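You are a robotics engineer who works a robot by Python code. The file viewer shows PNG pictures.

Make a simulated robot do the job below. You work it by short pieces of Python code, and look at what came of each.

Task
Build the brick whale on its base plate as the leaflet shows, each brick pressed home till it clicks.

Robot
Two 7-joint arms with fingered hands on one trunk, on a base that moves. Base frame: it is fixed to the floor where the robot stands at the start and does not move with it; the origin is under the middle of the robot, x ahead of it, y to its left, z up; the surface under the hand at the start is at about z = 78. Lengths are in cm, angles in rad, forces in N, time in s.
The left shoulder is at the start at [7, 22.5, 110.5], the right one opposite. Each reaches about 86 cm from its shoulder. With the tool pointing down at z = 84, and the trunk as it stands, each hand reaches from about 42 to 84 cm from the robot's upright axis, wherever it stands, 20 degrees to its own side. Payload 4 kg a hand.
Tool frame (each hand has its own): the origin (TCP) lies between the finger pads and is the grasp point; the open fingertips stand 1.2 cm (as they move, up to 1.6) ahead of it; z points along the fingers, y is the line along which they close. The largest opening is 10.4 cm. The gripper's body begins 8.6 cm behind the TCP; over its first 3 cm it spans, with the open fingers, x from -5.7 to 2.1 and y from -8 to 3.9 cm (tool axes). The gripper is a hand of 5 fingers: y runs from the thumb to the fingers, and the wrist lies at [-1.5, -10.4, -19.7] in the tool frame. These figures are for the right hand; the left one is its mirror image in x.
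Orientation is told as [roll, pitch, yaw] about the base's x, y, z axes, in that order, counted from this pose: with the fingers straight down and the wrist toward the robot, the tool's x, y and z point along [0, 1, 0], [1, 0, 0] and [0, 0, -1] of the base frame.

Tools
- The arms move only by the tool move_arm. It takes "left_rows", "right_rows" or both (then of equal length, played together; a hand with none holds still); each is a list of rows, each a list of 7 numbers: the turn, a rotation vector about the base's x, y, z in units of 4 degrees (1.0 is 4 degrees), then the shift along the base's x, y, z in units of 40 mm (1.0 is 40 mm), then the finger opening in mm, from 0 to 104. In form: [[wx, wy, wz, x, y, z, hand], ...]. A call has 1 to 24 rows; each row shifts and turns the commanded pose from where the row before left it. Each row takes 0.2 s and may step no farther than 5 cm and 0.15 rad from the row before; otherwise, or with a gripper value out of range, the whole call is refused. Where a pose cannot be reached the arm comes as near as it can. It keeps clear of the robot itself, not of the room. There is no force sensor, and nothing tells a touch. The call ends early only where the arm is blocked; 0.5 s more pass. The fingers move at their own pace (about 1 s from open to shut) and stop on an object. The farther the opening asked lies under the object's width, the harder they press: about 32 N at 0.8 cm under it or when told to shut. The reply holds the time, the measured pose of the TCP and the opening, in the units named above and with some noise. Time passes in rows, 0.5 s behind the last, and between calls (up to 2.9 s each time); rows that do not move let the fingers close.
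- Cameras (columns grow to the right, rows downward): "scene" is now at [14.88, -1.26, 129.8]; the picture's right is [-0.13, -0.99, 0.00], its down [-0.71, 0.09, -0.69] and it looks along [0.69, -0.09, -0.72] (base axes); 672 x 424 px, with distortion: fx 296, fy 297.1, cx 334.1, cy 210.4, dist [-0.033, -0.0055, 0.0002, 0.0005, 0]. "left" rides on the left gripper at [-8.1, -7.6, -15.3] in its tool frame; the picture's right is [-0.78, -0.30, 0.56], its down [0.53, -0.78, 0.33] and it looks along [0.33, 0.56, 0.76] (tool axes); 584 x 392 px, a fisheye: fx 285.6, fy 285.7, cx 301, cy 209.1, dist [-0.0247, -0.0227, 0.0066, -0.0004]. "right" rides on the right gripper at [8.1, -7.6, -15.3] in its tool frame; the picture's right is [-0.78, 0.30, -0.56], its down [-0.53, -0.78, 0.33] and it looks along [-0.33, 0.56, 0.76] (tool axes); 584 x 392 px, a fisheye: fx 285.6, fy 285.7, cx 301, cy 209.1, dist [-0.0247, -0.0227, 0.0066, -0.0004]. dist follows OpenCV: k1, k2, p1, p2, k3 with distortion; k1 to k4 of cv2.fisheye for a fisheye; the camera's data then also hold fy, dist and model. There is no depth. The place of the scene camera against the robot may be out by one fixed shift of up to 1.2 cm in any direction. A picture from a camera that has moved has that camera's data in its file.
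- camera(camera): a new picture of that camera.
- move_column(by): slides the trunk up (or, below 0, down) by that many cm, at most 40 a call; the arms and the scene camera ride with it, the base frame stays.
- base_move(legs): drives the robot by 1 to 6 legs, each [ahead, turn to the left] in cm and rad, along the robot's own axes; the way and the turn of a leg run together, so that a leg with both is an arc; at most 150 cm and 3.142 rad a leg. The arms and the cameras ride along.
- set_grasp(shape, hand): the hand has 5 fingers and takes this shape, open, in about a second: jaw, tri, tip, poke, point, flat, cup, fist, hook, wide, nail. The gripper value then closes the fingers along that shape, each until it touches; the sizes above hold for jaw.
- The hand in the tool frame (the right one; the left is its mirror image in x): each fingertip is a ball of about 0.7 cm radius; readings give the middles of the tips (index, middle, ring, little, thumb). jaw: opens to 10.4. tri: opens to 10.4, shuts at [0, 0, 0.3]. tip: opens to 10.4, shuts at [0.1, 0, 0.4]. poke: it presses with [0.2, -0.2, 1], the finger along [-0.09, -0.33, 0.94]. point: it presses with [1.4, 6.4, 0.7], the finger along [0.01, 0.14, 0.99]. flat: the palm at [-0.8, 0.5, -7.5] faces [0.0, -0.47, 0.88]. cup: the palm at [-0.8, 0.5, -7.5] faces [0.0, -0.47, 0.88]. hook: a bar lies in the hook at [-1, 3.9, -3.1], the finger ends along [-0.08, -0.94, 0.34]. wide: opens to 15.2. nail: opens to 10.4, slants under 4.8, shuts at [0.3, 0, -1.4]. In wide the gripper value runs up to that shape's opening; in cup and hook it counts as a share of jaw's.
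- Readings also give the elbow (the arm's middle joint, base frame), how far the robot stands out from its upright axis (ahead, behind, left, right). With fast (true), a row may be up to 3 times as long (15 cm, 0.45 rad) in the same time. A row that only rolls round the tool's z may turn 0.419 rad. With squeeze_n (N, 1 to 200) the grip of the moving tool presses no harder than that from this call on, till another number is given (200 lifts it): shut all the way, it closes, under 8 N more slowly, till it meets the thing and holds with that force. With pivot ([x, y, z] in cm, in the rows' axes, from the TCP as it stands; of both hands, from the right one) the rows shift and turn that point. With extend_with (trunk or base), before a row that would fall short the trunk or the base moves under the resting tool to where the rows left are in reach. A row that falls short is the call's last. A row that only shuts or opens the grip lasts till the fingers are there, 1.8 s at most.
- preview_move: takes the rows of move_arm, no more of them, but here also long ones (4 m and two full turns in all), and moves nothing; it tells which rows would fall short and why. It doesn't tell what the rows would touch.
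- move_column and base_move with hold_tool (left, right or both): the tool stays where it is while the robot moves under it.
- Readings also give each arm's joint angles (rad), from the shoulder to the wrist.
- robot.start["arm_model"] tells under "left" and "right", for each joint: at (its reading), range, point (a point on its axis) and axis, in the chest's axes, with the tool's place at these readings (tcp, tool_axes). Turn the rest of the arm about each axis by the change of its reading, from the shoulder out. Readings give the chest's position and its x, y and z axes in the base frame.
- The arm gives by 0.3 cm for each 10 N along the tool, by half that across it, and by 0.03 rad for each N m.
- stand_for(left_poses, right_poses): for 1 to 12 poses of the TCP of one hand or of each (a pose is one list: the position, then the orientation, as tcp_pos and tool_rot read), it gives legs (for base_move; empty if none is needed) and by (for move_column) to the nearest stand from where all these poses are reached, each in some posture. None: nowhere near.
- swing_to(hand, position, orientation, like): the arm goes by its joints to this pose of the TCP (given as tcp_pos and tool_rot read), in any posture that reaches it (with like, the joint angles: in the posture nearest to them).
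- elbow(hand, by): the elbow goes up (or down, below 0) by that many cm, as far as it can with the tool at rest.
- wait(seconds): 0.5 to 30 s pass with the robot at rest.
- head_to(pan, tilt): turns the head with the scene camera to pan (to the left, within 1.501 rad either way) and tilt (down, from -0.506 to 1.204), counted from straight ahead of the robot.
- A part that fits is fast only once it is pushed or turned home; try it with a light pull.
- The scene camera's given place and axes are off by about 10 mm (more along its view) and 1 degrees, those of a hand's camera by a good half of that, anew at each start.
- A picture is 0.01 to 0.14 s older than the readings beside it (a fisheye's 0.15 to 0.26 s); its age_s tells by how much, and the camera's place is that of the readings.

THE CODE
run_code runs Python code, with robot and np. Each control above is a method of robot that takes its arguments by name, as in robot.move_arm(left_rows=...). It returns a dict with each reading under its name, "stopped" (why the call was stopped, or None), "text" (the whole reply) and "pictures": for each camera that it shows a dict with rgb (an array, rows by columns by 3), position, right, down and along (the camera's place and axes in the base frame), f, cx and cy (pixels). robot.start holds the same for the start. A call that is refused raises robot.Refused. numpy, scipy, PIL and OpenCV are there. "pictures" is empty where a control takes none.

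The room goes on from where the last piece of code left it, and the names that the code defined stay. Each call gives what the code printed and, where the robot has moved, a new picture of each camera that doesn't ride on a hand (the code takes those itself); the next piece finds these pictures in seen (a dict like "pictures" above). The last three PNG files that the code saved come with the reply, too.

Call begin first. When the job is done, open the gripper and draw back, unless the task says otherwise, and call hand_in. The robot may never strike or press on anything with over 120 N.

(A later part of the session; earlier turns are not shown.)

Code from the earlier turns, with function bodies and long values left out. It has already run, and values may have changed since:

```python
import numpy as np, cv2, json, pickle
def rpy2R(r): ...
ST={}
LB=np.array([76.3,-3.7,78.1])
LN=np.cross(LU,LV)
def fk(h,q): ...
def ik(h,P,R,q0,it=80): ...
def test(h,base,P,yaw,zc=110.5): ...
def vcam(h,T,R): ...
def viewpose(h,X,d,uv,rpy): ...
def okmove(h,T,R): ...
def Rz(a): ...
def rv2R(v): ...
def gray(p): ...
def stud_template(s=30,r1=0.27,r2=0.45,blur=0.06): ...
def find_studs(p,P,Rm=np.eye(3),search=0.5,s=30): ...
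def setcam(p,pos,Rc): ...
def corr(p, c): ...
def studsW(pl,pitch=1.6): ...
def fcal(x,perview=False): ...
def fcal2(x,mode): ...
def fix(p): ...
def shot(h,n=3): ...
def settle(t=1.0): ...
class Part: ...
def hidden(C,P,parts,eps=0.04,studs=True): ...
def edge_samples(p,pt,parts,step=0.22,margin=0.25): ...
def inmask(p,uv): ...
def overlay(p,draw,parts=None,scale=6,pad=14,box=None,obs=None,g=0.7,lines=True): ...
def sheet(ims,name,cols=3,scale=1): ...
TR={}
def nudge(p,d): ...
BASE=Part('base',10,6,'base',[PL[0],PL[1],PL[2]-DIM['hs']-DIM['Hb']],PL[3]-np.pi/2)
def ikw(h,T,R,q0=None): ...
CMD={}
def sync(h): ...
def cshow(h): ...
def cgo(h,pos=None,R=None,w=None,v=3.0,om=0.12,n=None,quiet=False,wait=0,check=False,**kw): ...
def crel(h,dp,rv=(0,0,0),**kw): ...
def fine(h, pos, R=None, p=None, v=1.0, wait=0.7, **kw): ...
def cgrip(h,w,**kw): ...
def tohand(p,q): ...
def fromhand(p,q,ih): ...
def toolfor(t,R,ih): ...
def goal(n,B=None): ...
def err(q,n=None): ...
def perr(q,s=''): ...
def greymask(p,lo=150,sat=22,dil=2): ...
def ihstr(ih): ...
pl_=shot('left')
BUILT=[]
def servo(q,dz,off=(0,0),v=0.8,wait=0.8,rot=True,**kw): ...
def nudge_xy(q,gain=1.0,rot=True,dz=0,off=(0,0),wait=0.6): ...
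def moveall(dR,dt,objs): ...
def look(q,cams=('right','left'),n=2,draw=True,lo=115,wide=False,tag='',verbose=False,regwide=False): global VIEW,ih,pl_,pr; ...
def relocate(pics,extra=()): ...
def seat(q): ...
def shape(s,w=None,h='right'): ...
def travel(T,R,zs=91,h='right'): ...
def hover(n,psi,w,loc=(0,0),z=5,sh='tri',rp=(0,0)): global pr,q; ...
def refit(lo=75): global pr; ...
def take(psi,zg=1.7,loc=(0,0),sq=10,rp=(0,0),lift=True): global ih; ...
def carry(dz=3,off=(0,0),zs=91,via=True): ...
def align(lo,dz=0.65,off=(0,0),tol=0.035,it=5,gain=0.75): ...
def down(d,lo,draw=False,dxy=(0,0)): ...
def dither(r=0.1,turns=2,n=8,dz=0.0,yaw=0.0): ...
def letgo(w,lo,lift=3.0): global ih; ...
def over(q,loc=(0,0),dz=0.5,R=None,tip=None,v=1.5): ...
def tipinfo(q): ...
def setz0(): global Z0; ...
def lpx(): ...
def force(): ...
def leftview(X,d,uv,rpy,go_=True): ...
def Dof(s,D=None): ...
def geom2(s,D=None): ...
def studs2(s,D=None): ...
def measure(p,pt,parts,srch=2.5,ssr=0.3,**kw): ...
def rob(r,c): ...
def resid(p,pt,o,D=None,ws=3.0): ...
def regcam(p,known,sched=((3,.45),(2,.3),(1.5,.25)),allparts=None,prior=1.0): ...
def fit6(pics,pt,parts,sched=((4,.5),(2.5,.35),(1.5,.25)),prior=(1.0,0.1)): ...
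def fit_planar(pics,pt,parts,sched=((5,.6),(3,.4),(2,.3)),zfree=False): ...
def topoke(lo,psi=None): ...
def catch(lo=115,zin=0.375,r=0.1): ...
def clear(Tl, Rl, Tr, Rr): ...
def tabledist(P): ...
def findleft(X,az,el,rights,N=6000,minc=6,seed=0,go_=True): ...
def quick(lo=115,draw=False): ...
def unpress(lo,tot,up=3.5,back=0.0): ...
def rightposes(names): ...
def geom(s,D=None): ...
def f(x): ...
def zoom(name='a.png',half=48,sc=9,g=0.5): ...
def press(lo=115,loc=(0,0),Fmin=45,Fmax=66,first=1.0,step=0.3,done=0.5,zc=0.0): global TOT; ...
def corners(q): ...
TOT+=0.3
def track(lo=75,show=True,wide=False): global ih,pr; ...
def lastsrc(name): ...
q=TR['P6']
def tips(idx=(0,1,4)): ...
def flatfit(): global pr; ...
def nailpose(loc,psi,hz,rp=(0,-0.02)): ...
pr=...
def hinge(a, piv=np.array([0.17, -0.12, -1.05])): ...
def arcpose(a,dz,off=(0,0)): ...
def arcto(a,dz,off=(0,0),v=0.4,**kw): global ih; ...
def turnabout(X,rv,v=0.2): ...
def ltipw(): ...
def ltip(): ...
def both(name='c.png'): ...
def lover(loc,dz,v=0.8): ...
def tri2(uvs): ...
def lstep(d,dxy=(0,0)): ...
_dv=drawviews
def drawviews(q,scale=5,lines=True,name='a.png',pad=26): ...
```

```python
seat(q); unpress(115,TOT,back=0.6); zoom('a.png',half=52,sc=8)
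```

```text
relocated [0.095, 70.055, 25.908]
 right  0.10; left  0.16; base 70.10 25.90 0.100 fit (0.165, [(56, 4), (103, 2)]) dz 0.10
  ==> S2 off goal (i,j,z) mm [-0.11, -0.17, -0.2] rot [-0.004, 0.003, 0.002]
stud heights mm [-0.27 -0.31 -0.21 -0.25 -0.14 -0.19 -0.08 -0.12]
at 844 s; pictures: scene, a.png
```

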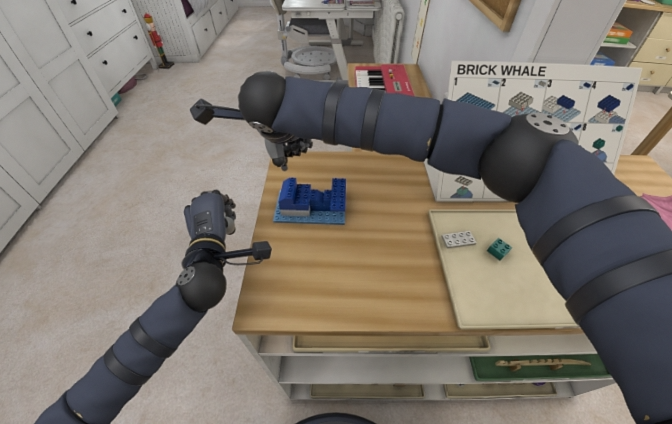

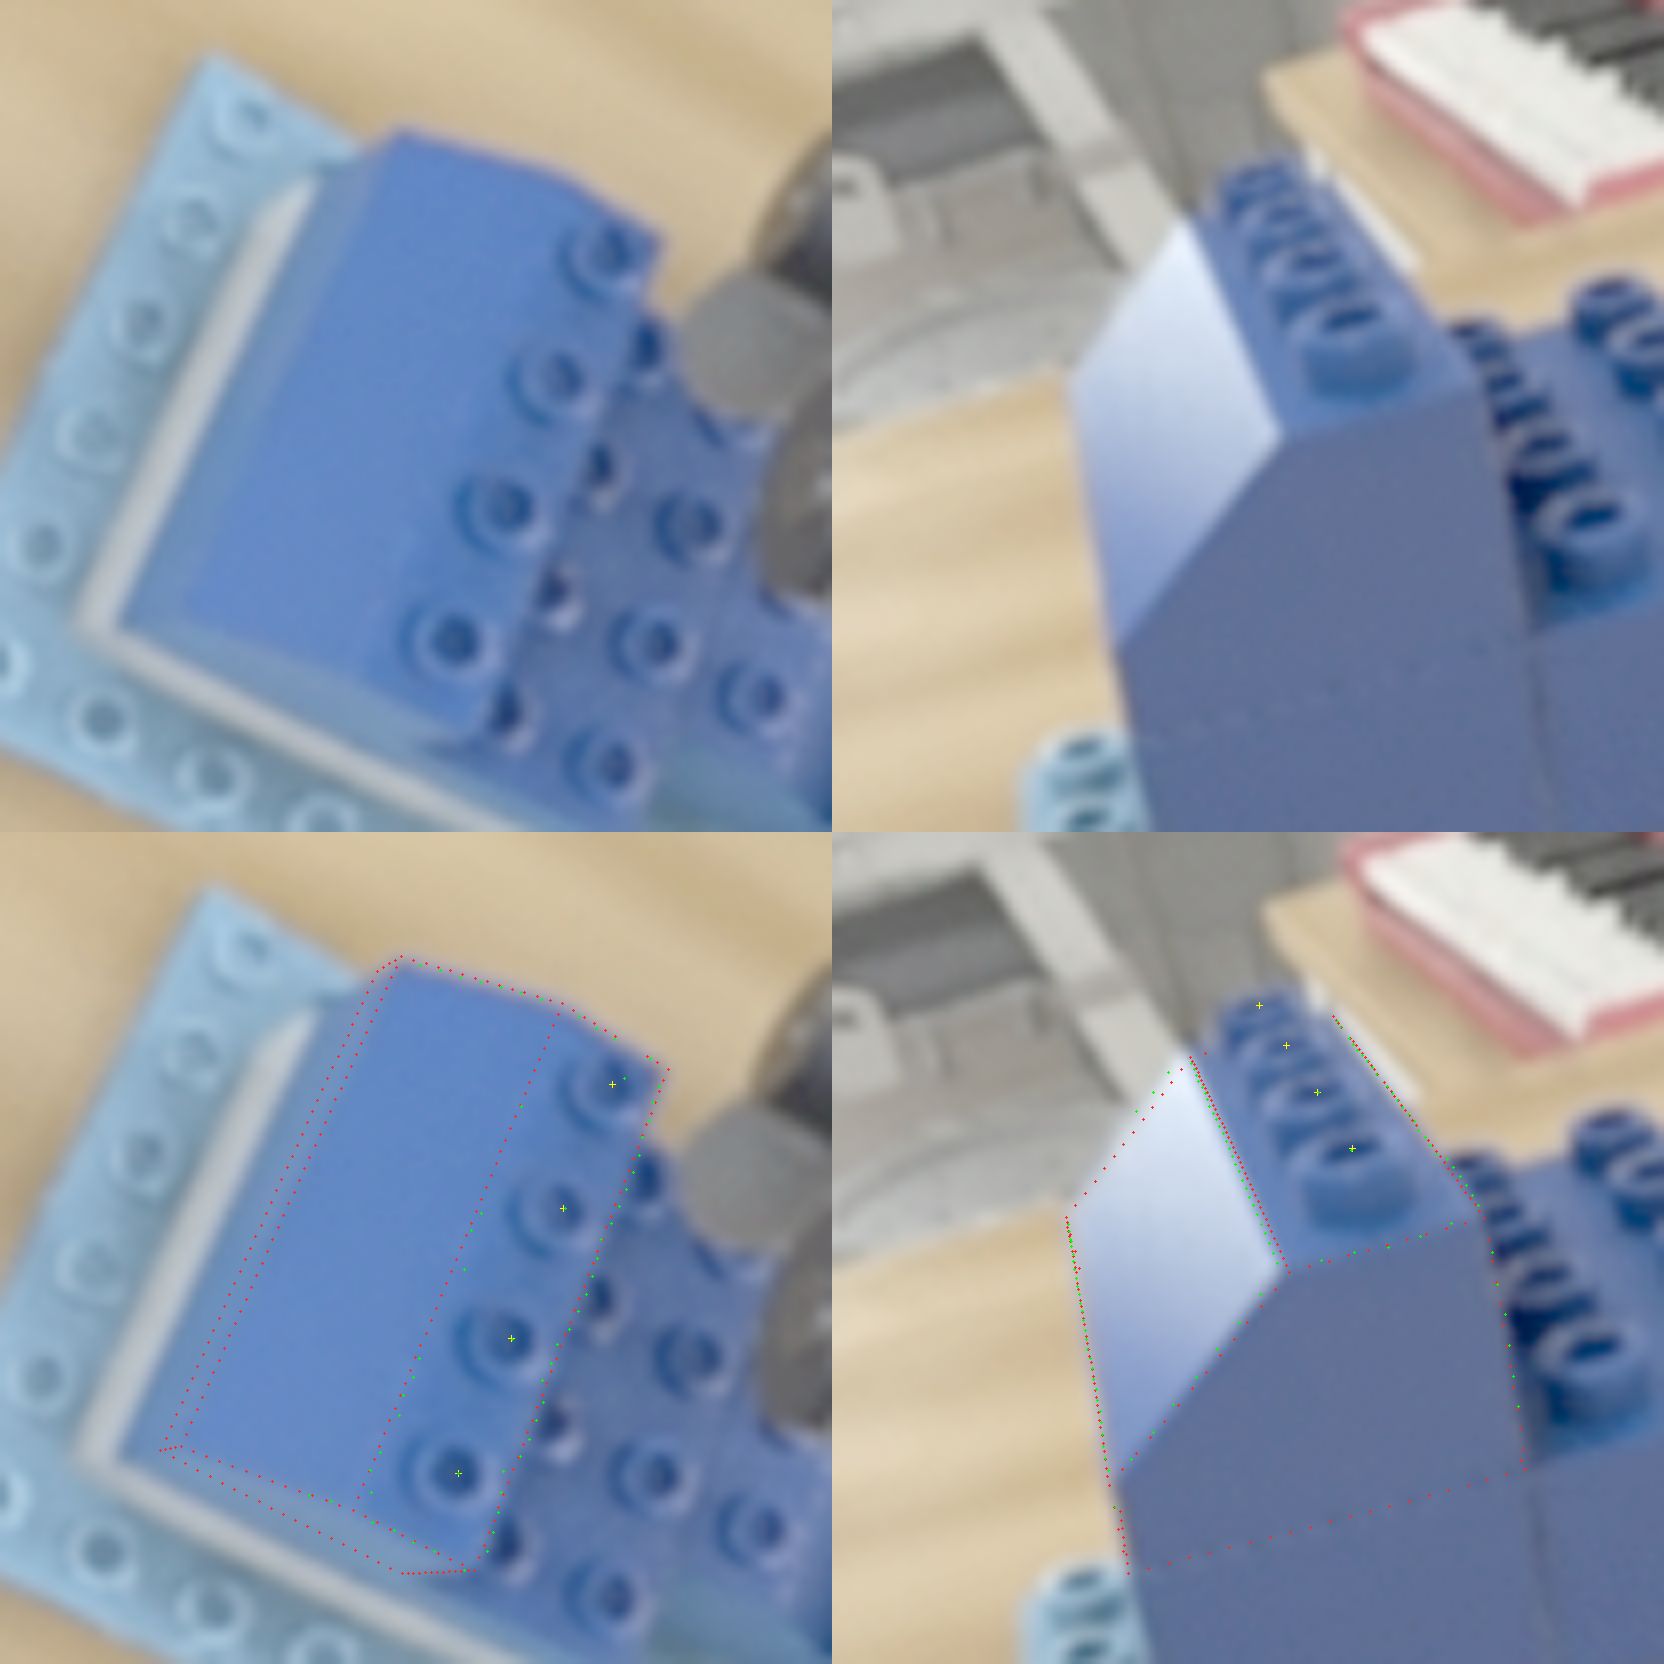

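```python
seat(q); BUILT.append(q)
crel('right',[-3,-6,3],quiet=True)
z=TR['S1']; psi=z.yaw(); R=Rz(psi)@rpy2R([0,0,0]); T=z.W([0,0.32,1.3])
print(LB,LN,[round(float((T+R@np.array(v)-LB)@LN),1) for v in ([8.1,-7.6,-15.3],[2.4,7,-4],[0.9,5,0.4],[-1.5,-10.4,-19.7])])
hover('S1',psi,76,loc=(0,0.32),z=4.5,sh='tri'); print(tips())
```

```text
[76.3 -3.7 78.1] [-0.84 -0.11  0.53] [12.0, 6.6, 6.0, 22.8]
width 7.46 [[0.81, 4.52, 0.32], [-0.87, 4.47, 0.39], [-2.47, -0.7, -5.61], [-3.68, -0.9, -6.26], [0.04, -4.61, 0.34]]
right at [ 71.58 -34.39  83.35] [0.009, 0.003, -1.095] | off cmd [-0.09 -0.21  0.32] [0.007, -0.007, 0.007] w 7.45 q [1.3, 1.2, -1.5, 1.6, 0.8, -1.4, 1.7]
(0.175, 157) S1 t=[71.492 -34.318 78.534] rpy=[0.000 0.000 -1.109] moved [0.11 0.01 0.  ]
[[ 4.63  0.88  4.42]
 [ 4.6  -0.8   4.34]
 [-4.49 -0.01  4.42]]
at 854 s; pictures: scene, a.png
```

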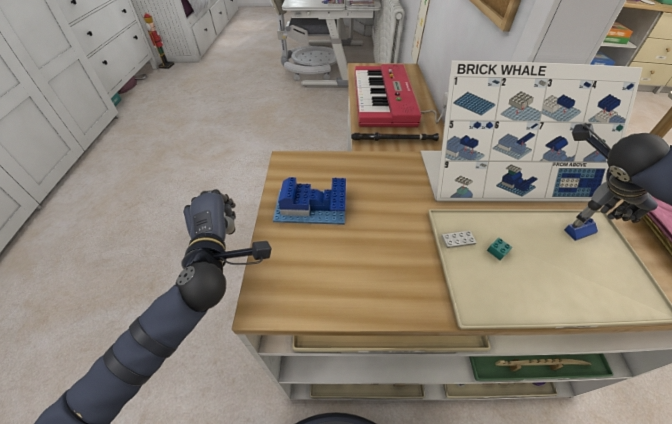

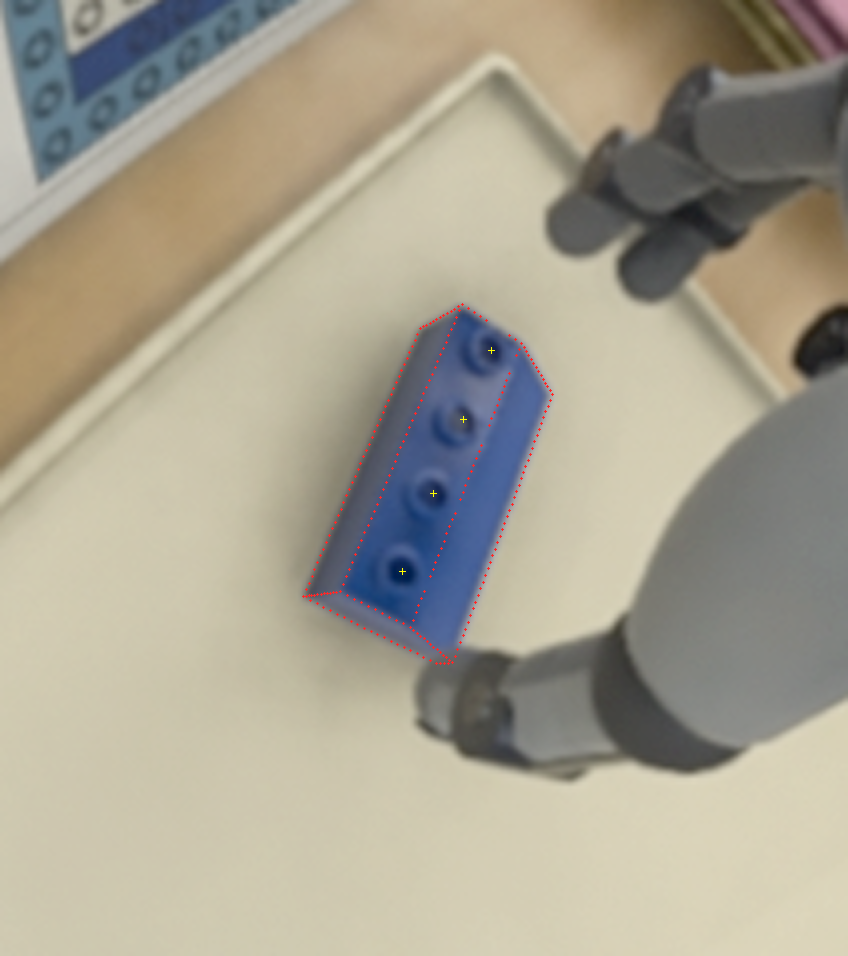

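```python
take(q.yaw(),zg=1.2,loc=(0,0.22),sq=8,rp=(0,-0.012)); print(tips())
```

```text
(0.291, 90) S1 t=[71.470 -34.393 78.534] rpy=[0.000 0.000 -1.106] moved [-0.02 -0.07  0.  ]
right at [ 71.79 -34.17  79.68] [0.003, -0.013, -1.104] | off cmd [-0.07 -0.17  0.24] [0.005, -0.002, 0.008] w 7.46 q [1.3, 1.2, -1.6, 1.6, 0.8, -1.4, 1.8]
width 6.04 [[0.85, 3.9, 0.39], [-0.88, 3.78, 0.44], [-2.47, -0.7, -5.72], [-3.63, -0.97, -6.28], [-0.01, -3.69, 0.39]]
(0.114, [(109, 4)]) in hand [-0.291, 0.174, 1.137] [0.013, -0.002, -0.001] w 5.98 [[0.84, 3.75, 0.36], [-0.88, 3.78, 0.44], [0.0, -3.57, 0.24]] S1 t=[71.579 -34.438 78.486] rpy=[0.016 -0.016 -1.104]
(0.151, [(113, 4)]) in hand [-0.32, 0.241, 1.189] [0.009, -0.012, 0.007] w 5.98 [[0.84, 3.75, 0.36], [-0.88, 3.78, 0.44], [0.0, -3.57, 0.24]] S1 t=[71.557 -34.390 83.841] rpy=[0.011 -0.025 -1.097]
[[ 3.53  1.14  0.78]
 [ 3.54 -0.58  0.71]
 [-3.8   0.35  0.99]]
at 862 s; pictures: scene, a.png
```

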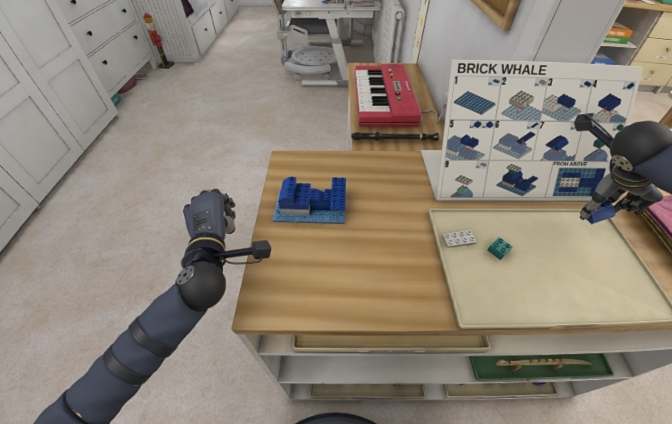

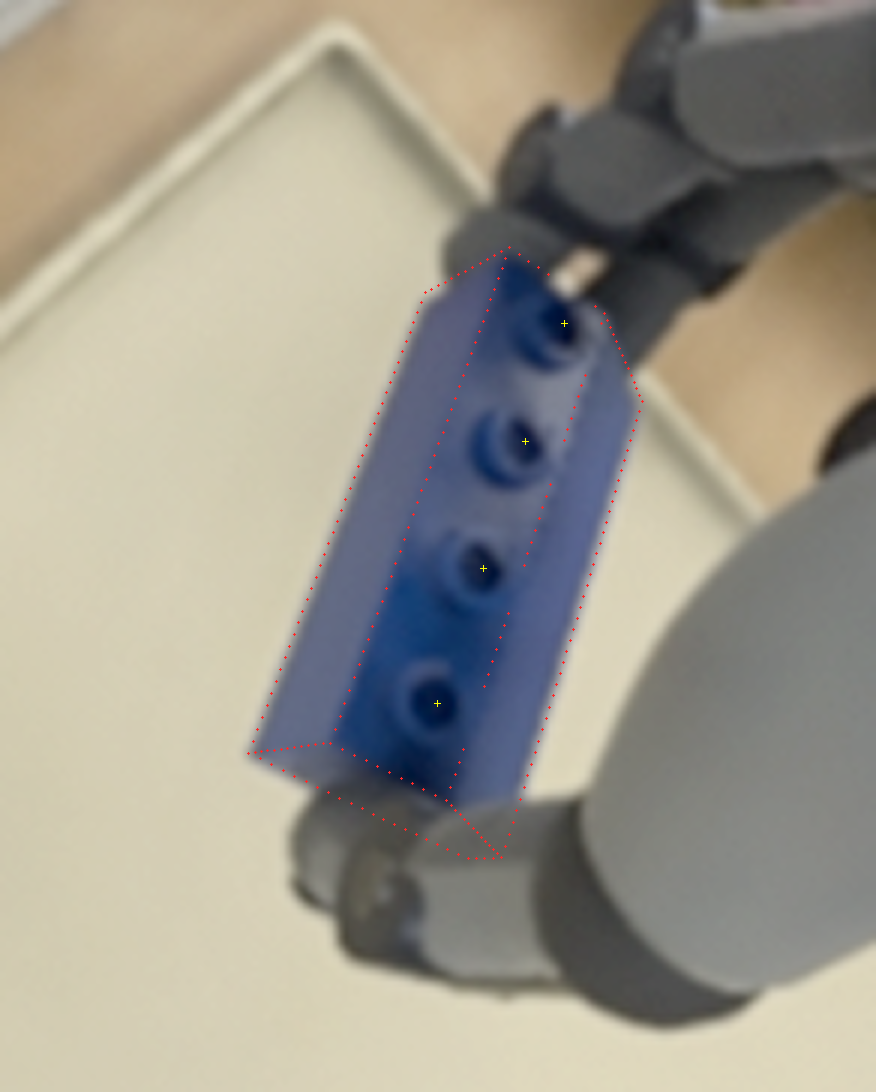

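```python
carry(dz=3.2,off=(0.3,0))
print(clear(*CMD['left'],*CMD['right']))
relocate([shot('right',1),shot('left',1)]); look(q,regwide=True,wide=True,draw=False)
servo(q,2.7,(0.28,0)); look(q,draw=False)
servo(q,0.9,(0.25,0),v=0.6); look(q); print(tips())
```

```text
tool [69.71 27.51 86.97] [-0.01  0.01  0.09]
right at [69.56 27.21 87.13] [-0.005, 0.016, 0.097] | off cmd [-0.15 -0.3   0.16] [0.004, 0.004, 0.004] w 6.04 q [1.5, 0.1, -1.6, 1.4, 0.9, -1.4, 1.4]
{'cam': 10.0, 'knuckle': 16.5, 'knuckle2': 21.1, 'tip': 14.7, 'idx': 15.0}
 right  0.11; left  0.19; base 70.05 25.89 0.100 fit (0.11, [(104, 4), (59, 0)]) in hand [-0.28, 0.103, 1.127] [0.001, 0.002, -0.016] w 6.04 dz 0.10
  ==> S1 off goal (i,j,z) mm [4.86, -2.57, 33.67] rot [-0.019, -0.007, -0.02]
 right  0.12; left  0.18; base 70.12 25.93 0.101 fit (0.116, [(103, 4), (78, 0)]) in hand [-0.262, 0.087, 1.113] [0.005, 0.006, -0.018] w 6.04 dz 0.11
  ==> S1 off goal (i,j,z) mm [1.75, 0.18, 27.16] rot [-0.006, 0.008, -0.005]
 right  0.12; left  0.17; base 70.10 25.90 0.101 fit (0.137, [(78, 4), (66, 0)]) in hand [-0.3, 0.122, 1.164] [0.0, 0.008, -0.0] w 6.02 dz 0.11
  ==> S1 off goal (i,j,z) mm [2.77, -0.11, 8.51] rot [0.0, -0.007, 0.02]
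[[ 3.62  1.18  0.74]
 [ 3.65 -0.58  0.75]
 [-3.72  0.4   0.79]]
at 874 s; pictures: scene, a.png
```

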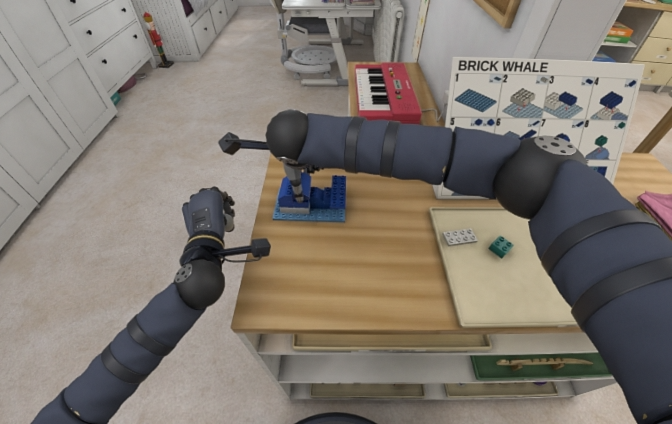

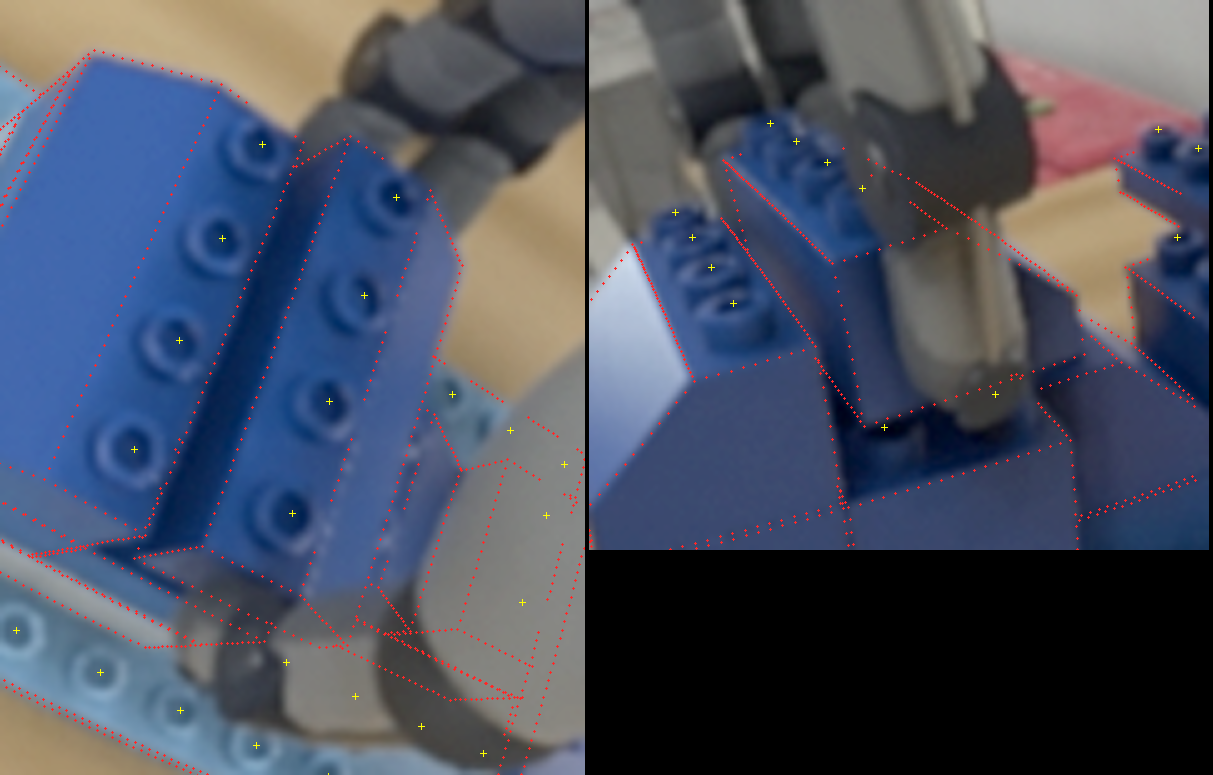

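```python
print(align(115,0.62,tol=0.045))
catch(115); print(corners(q).round(1))
```

```text
right  0.11; left  0.16; base 70.11 25.93 0.101 fit (0.15, [(80, 4), (47, 0)]) in hand [-0.24, 0.109, 1.143] [-0.003, 0.008, -0.017] w 6.02 dz 0.05
  ==> S1 off goal (i,j,z) mm [0.5, -0.12, 6.36] rot [0.001, -0.01, -0.01]
 right  0.13; left  0.15; base 70.05 25.90 0.101 fit (0.162, [(79, 4), (49, 0)]) in hand [-0.25, 0.112, 1.148] [-0.001, 0.007, -0.016] w 6.02 dz 0.04
  ==> S1 off goal (i,j,z) mm [-0.31, 0.14, 6.22] rot [0.002, -0.007, 0.001]
True
 right  0.11; left  0.15; base 70.08 25.92 0.103 fit (0.128, [(52, 4), (24, 0)]) in hand [-0.277, 0.118, 1.142] [-0.003, 0.008, -0.013] w 6.02 dz 0.10
  ==> S1 off goal (i,j,z) mm [0.16, 0.01, 3.38] rot [0.001, -0.009, 0.001]
force 2.034019248035672
[3.4 3.3 3.4 3.3 3.5 3.3 3.5 3.3]
at 877 s; pictures: scene, a.png
```

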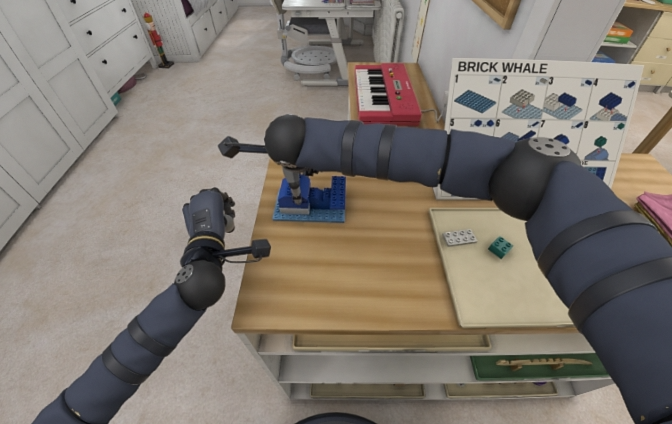

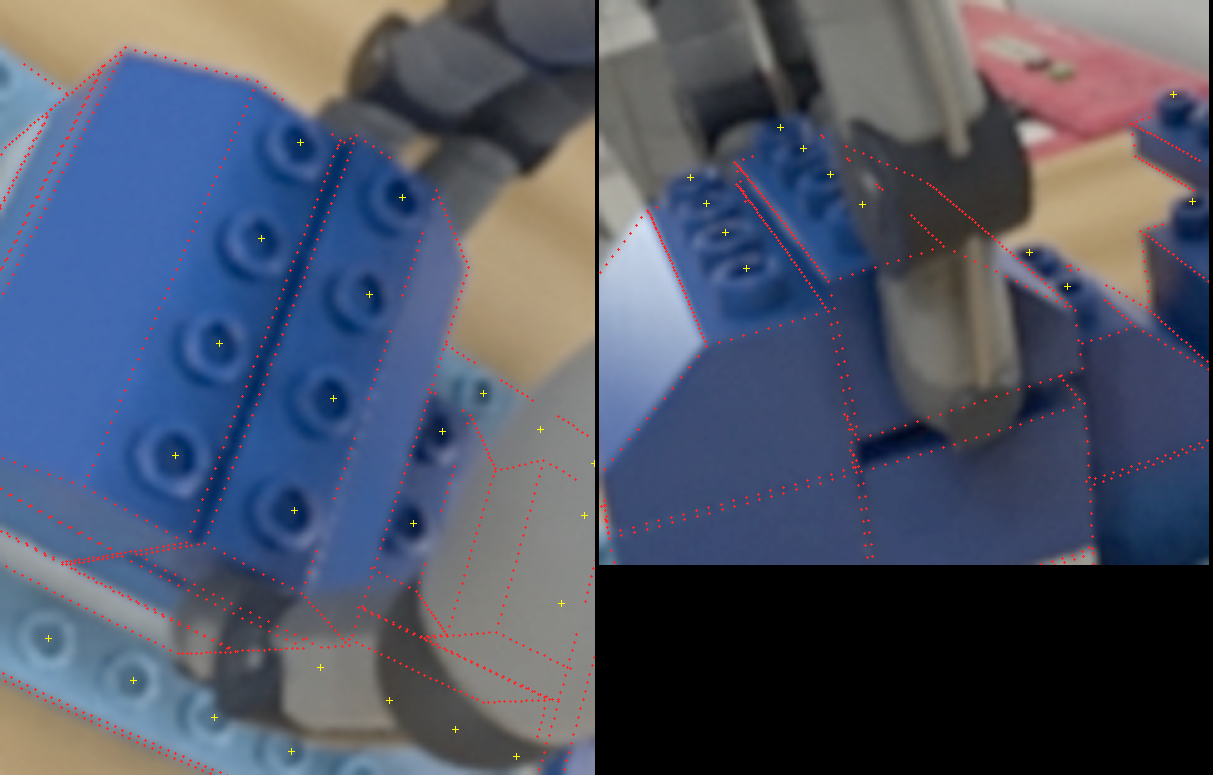

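```python
down(0.2,115); print(corners(q).round(1),force())
letgo(80,115); topoke(115); print(corners(q).round(1))
press(115,loc=(0,0.17),Fmin=55,Fmax=68,first=1.0,zc=0.27); print(corners(q).round(1))
```

```text
right  0.11; left  0.16; base 70.09 25.90 0.101 fit (0.137, [(54, 4), (24, 0)]) in hand [-0.26, 0.144, 1.107] [-0.0, 0.01, -0.013] w 6.02 dz 0.23
  ==> S1 off goal (i,j,z) mm [0.2, 0.03, 3.1] rot [-0.001, -0.006, 0.001]
[3.2 3.1 3.1 3.1 3.1 3.  3.1 3. ] 6.626050741783729
[[0.87, 4.57, 0.45], [-0.9, 4.74, 0.38], [-0.01, -4.85, 0.4]]
width 0.01 [[0.35, -0.09, 0.23], [-0.93, -0.36, -4.7], [-2.56, -0.77, -5.51], [-3.69, -0.94, -6.07], [0.67, -0.31, -4.07]]
 right  0.10; left  0.17; base 69.99 25.95 0.102 fit (0.145, [(63, 4), (71, 1)]) dz 0.00
  ==> S1 off goal (i,j,z) mm [0.02, 0.3, 3.37] rot [0.015, -0.003, 0.008]
[3.  3.  3.3 3.2 3.5 3.5 3.8 3.7]
 right  0.10; left  0.16; base 70.02 25.90 0.104 fit (0.126, [(60, 4), (72, 2)]) dz -0.02
  ==> S1 off goal (i,j,z) mm [0.12, 0.14, 3.29] rot [0.011, -0.006, 0.007]
 right  0.10; left  0.16; base 70.02 25.93 0.103 fit (0.153, [(54, 4), (73, 2)]) dz -0.01
  ==> S1 off goal (i,j,z) mm [0.17, 0.38, 3.26] rot [0.015, -0.004, 0.008]
   tip in part [0.04 0.23 1.24] tip [0.28, -0.03, 0.32] force ~0 N
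 right  0.10; left  0.16; base 69.97 25.89 0.104 fit (0.12, [(48, 4), (66, 1)]) dz 0.34
  ==> S1 off goal (i,j,z) mm [0.04, 0.19, 3.22] rot [0.011, -0.007, 0.007]
   tip in part [0.03 0.13 0.62] tip [0.28, -0.01, 0.29] force ~12 N
 right  0.10; left  0.16; base 69.96 25.94 0.104 fit (0.157, [(46, 4), (64, 1)]) dz 0.61
  ==> S1 off goal (i,j,z) mm [0.02, 0.38, 2.92] rot [0.007, -0.026, 0.009]
   tip in part [0.04 0.11 0.63] tip [0.28, -0.01, 0.29] force ~21 N
 right  0.10; left  0.16; base 69.97 25.93 0.105 fit (0.128, [(47, 4), (64, 1)]) dz 0.90
  ==> S1 off goal (i,j,z) mm [0.2, 0.23, 2.71] rot [0.0, -0.031, 0.006]
   tip in part [0.05 0.11 0.63] tip [0.28, -0.01, 0.29] force ~30 N
 right  0.10; left  0.15; base 70.02 25.93 0.104 fit (0.135, [(43, 4), (63, 1)]) dz 1.01
  ==> S1 off goal (i,j,z) mm [0.03, 0.16, 1.61] rot [-0.023, -0.024, 0.008]
   tip in part [0.08 0.16 0.63] tip [0.35, -0.06, 0.22] force ~34 N
 right  0.09; left  0.24; base 70.02 25.80 0.119 fit (0.085, [(35, 2), (50, 0)]) dz 0.82
  ==> S1 off goal (i,j,z) mm [-0.07, -4.16, -0.39] rot [-0.126, -0.005, -0.099]
   tip in part [-0.63  0.46  0.56] tip [0.38, -0.91, -0.07] force ~27 N
finger has slid
[ 2.7  2.5  0.7  0.5 -1.3 -1.5 -3.3 -3.5]
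at 896 s; pictures: scene, a.png, b.png
```

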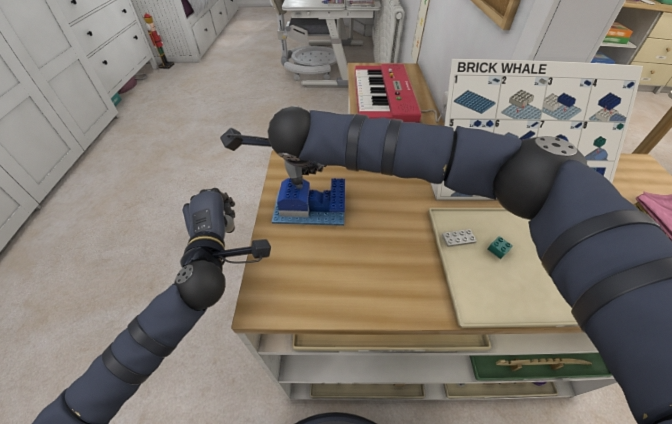

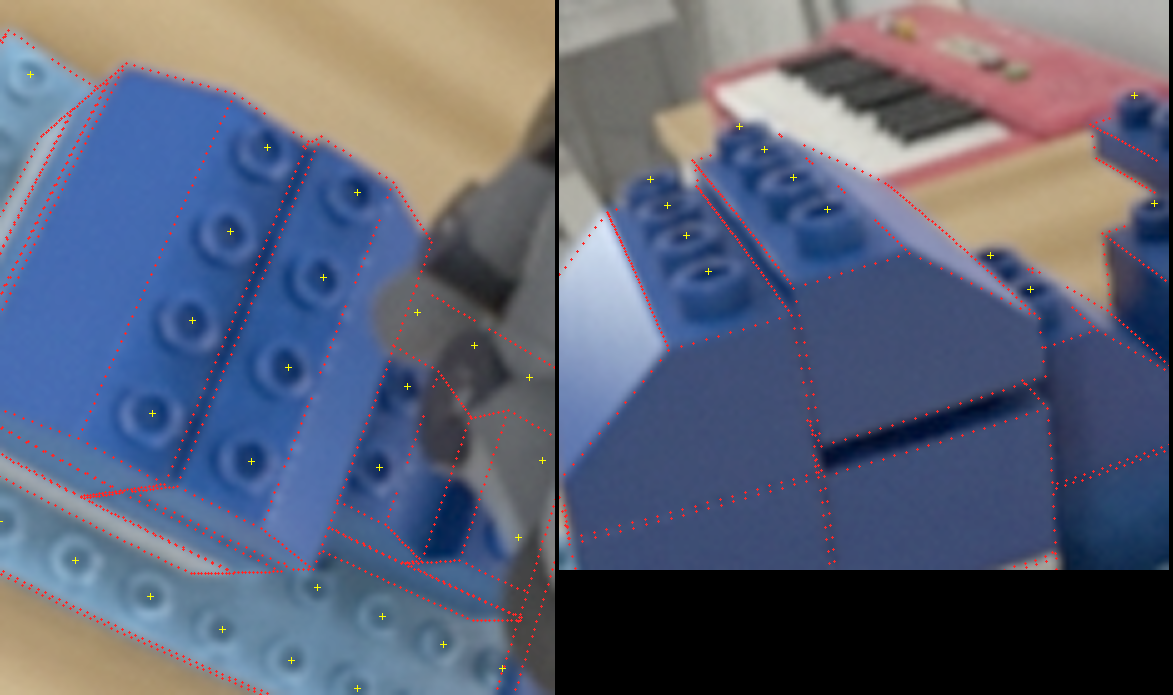

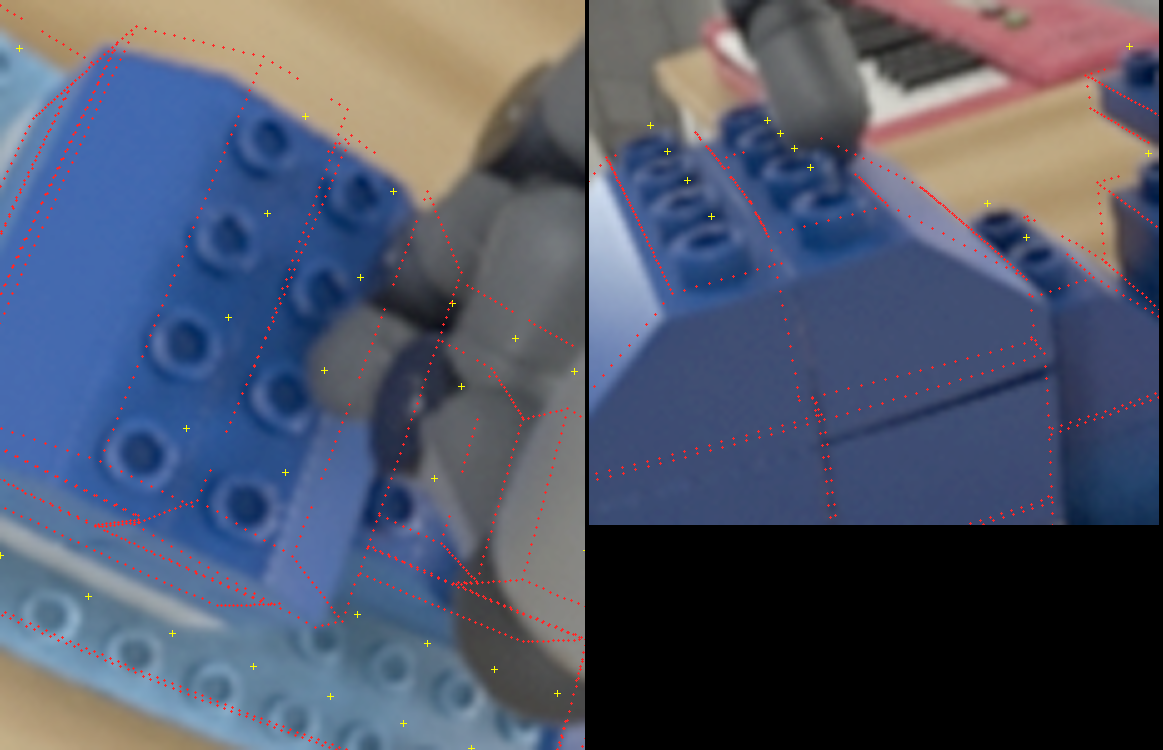

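```python
seat(q); relocate([shot('right',1),shot('left',1)],[q]); look(q,regwide=True); tipinfo(q); print(corners(q).round(1),TOT)
```

```text
relocated [0.099, 69.316, 25.951]
 right  0.10; left  0.15; base 69.35 25.97 0.108 fit (0.161, [(47, 4), (51, 2)]) dz 0.88
  ==> S1 off goal (i,j,z) mm [0.1, 0.28, 0.71] rot [0.006, -0.031, 0.012]
   tip in part [-0.12  0.1   0.58] tip [0.38, -0.91, -0.07] force ~30 N
[0.8 0.3 0.9 0.4 1.  0.5 1.1 0.6] 2.2
at 896 s; pictures: a.png
```

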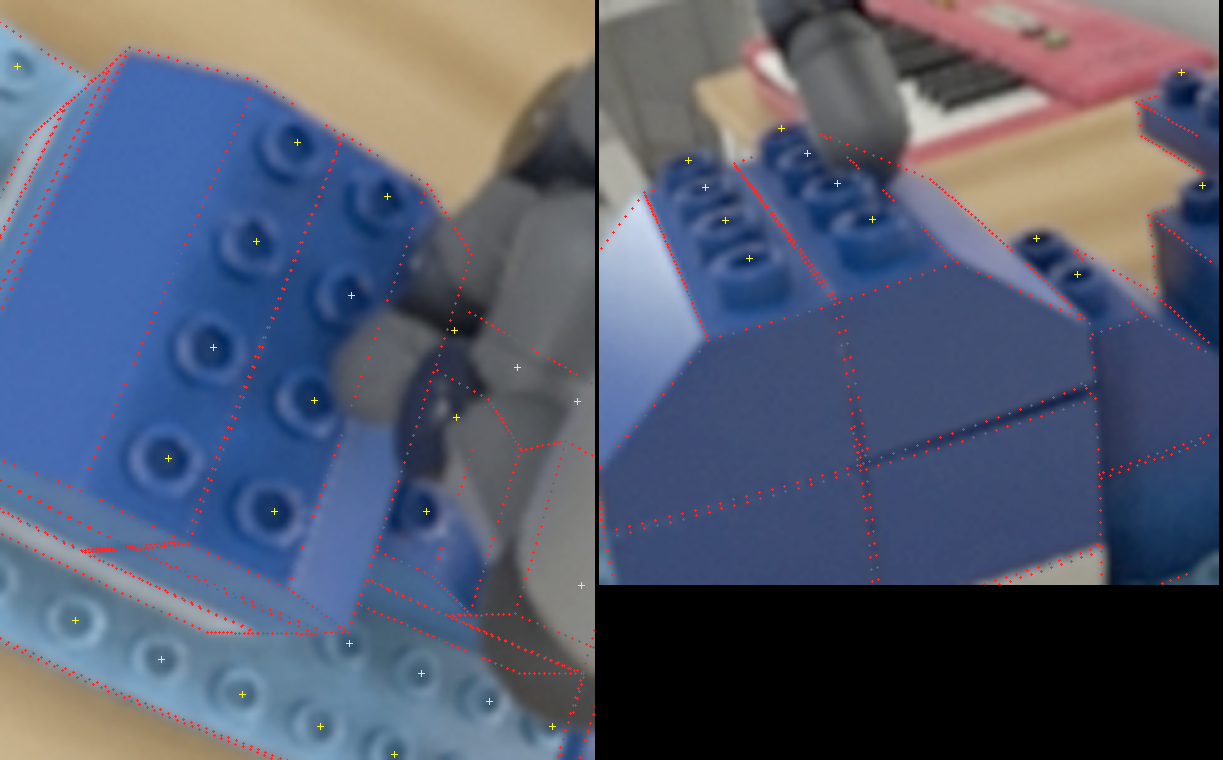

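```python
for k in range(5):
    crel('right',[0,0,-0.3],v=0.15,wait=0.5,quiet=True); TOT+=0.3
    seat(q); relocate([shot('right',1),shot('left',1)],[q]); look(q,regwide=True,draw=False); tipinfo(q)
    t=q.R.T@(pr['T']+pr['R']@np.array(ST['right_fingertips'][0])-q.t)
    if force()>56 or np.hypot(t[0],t[1]-0.17)>0.6: break
print(corners(q).round(1),TOT); zoom('a.png',half=52,sc=8)
```

```text
right  0.10; left  0.16; base 69.46 26.00 0.109 fit (0.151, [(46, 4), (51, 3)]) dz 1.26
  ==> S1 off goal (i,j,z) mm [0.21, 0.37, 0.2] rot [0.004, -0.033, 0.013]
   tip in part [-0.31  0.25  0.75] tip [0.46, -0.76, -0.1] force ~42 N
 right  0.10; left  0.16; base 69.44 25.94 0.107 fit (0.14, [(44, 4), (52, 2)]) dz 1.63
  ==> S1 off goal (i,j,z) mm [0.15, 0.18, 0.27] rot [0.004, -0.025, 0.008]
   tip in part [-0.25  0.12  0.6 ] tip [0.29, -0.57, 0.1] force ~55 N
 right  0.10; left  0.15; base 69.52 26.09 0.107 fit (0.141, [(45, 4), (52, 2)]) dz 2.02
  ==> S1 off goal (i,j,z) mm [0.09, 0.19, -0.19] rot [0.002, -0.002, 0.003]
   tip in part [-0.22  0.1   0.7 ] tip [0.19, -0.32, 0.13] force ~67 N
[-0.2 -0.3 -0.2 -0.2 -0.2 -0.2 -0.1 -0.2] 3.0999999999999996
at 900 s; pictures: scene, a.png
```

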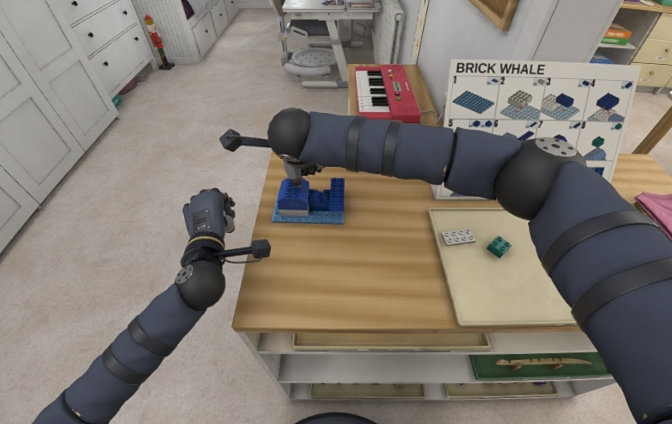

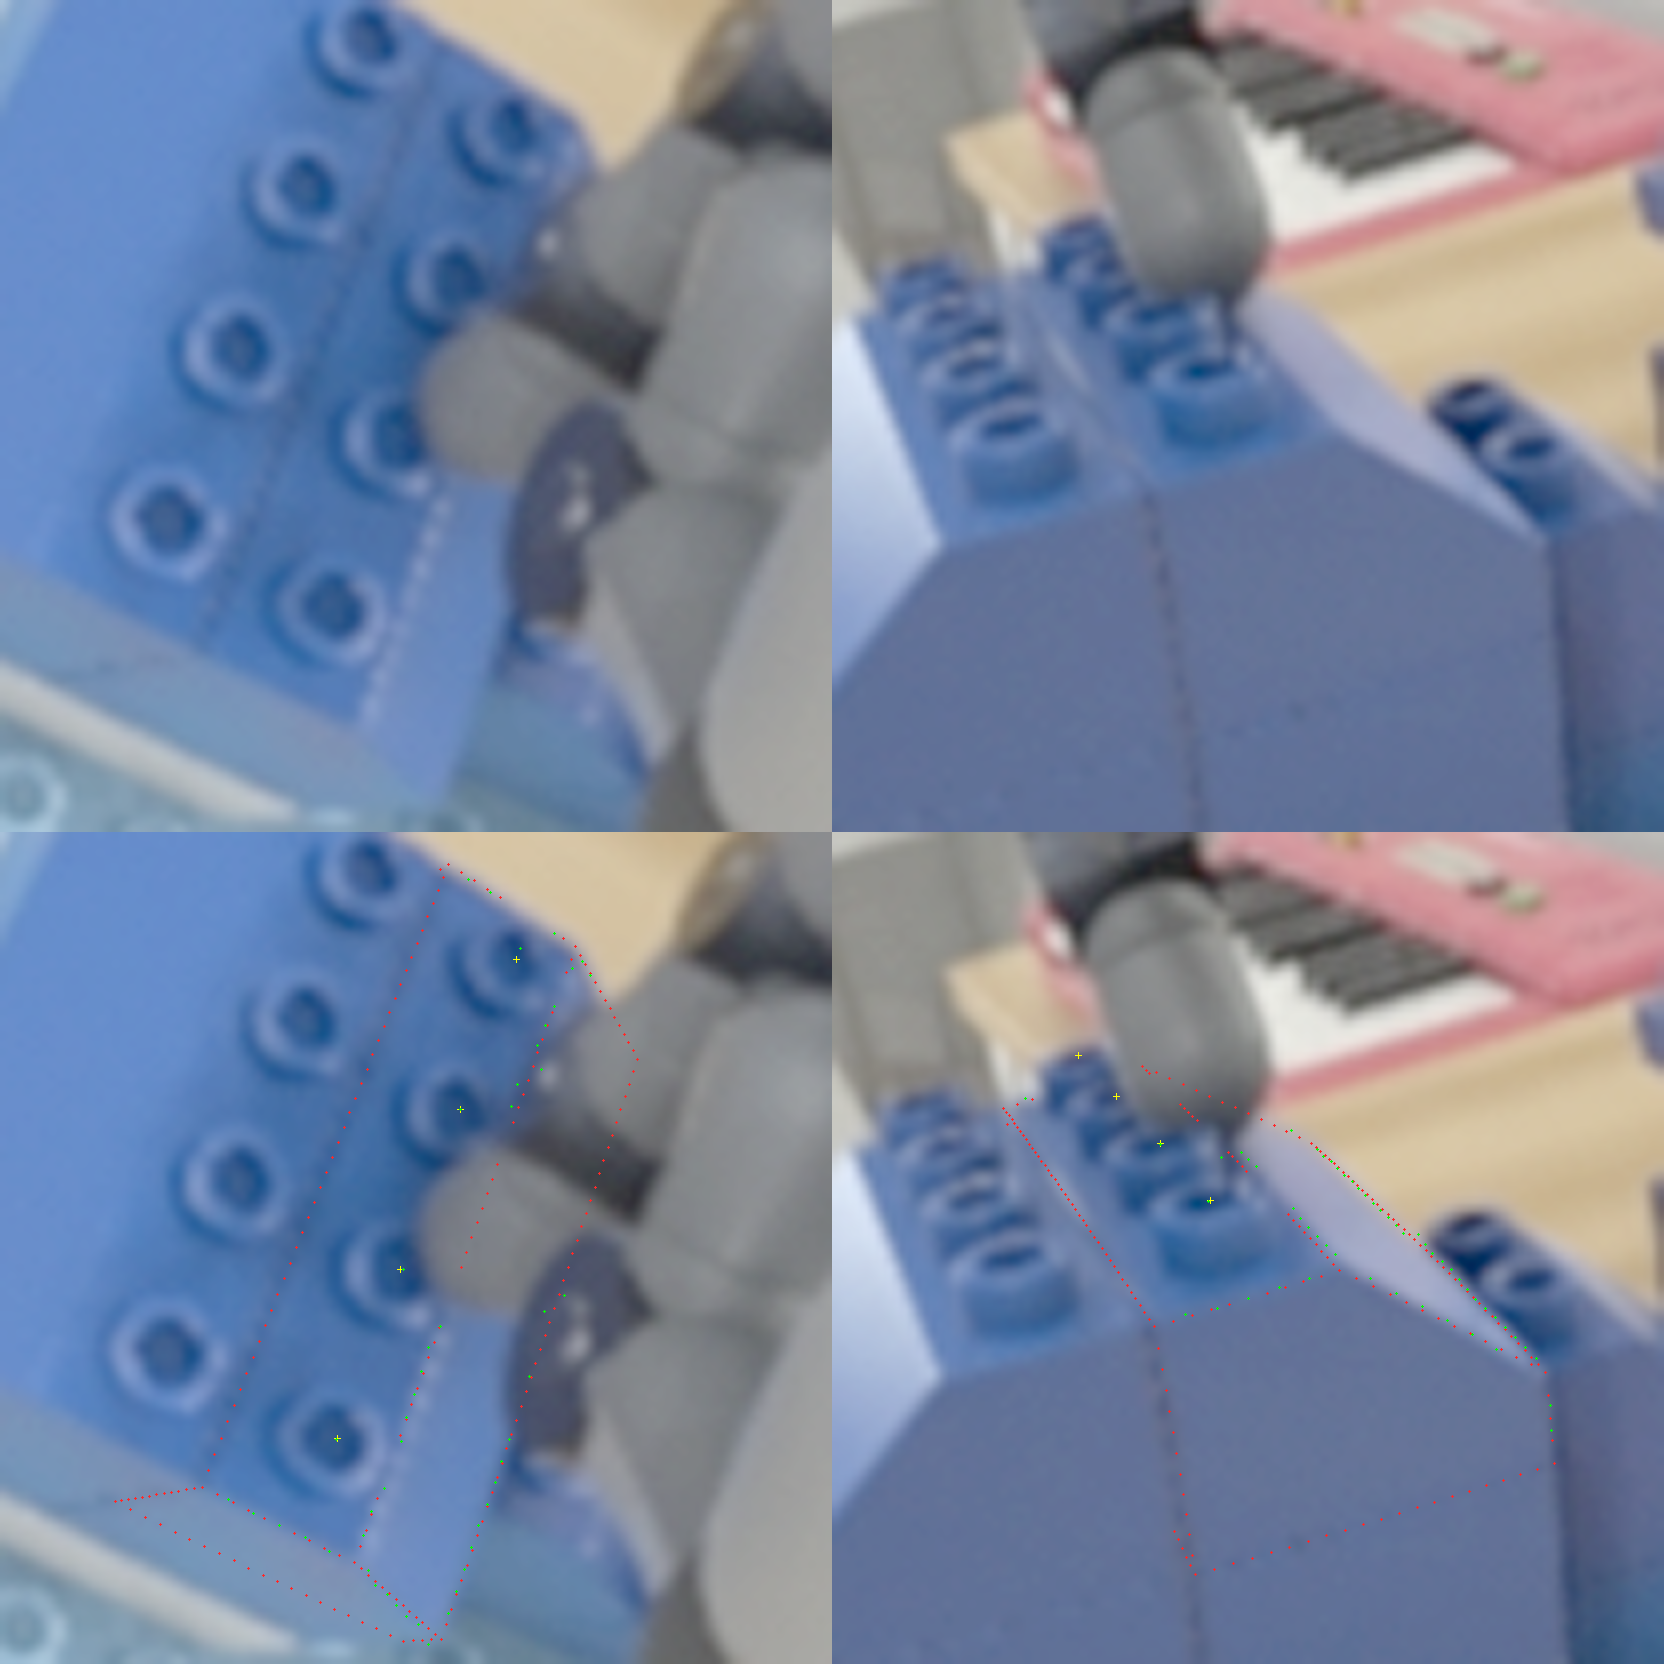

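```python
seat(q); unpress(115,TOT,back=0.0)
seat(q); BUILT.append(q)
ps0=BASE.yaw()+np.pi/2
for n in ('G','P4'):
    t,_=goal(n)
    for ps in (ps0,ps0+np.pi/2):
        T=t+[0,0,1.7 if n=='G' else -0.7]; R=rpy2R([0,0,ps])
        for dz in (0,4.5):
            qq,er,mg,pts=ikw('right',T+[0,0,dz],R); print(n,round(ps,2),dz,round(er,2),round(mg,2),clear(*CMD['left'],T+[0,0,dz],R))
print(pl_['position'],goal('G')[0])
```

```text
relocated [0.087, 71.621, 26.144]
 right  0.10; left  0.14; base 71.77 26.18 0.090 fit (0.148, [(73, 4), (56, 0)]) dz 0.09
  ==> S1 off goal (i,j,z) mm [-0.66, -0.57, 1.03] rot [-0.012, 0.018, -0.002]
stud heights mm [1.18 1.46 0.99 1.27 0.8  1.08 0.61 0.89]
G 0.09 0 0.0 0.39 {'cam': 9.2, 'knuckle': 15.8, 'knuckle2': 20.2, 'tip': 14.0, 'idx': 14.3}
G 0.09 4.5 0.0 0.39 {'cam': 13.0, 'knuckle': 17.9, 'knuckle2': 22.1, 'tip': 14.9, 'idx': 16.7}
G 1.66 0 0.0 0.4 {'cam': 17.0, 'knuckle': 8.0, 'knuckle2': 11.9, 'tip': 7.2, 'idx': 11.4}
G 1.66 4.5 0.0 0.41 {'cam': 20.0, 'knuckle': 10.4, 'knuckle2': 14.7, 'tip': 8.5, 'idx': 13.4}
P4 0.09 0 0.0 0.39 {'cam': 8.9, 'knuckle': 15.6, 'knuckle2': 20.0, 'tip': 14.0, 'idx': 14.0}
P4 0.09 4.5 0.0 0.39 {'cam': 12.5, 'knuckle': 17.7, 'knuckle2': 21.9, 'tip': 14.8, 'idx': 16.4}
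P4 1.66 0 0.0 0.4 {'cam': 16.7, 'knuckle': 7.8, 'knuckle2': 11.6, 'tip': 7.1, 'idx': 11.2}
P4 1.66 4.5 0.0 0.41 {'cam': 19.7, 'knuckle': 10.1, 'knuckle2': 14.4, 'tip': 8.3, 'idx': 13.2}
[51.45 29.86 89.91] [71.48 29.37 84.5 ]
at 904 s; pictures: scene, a.png
```

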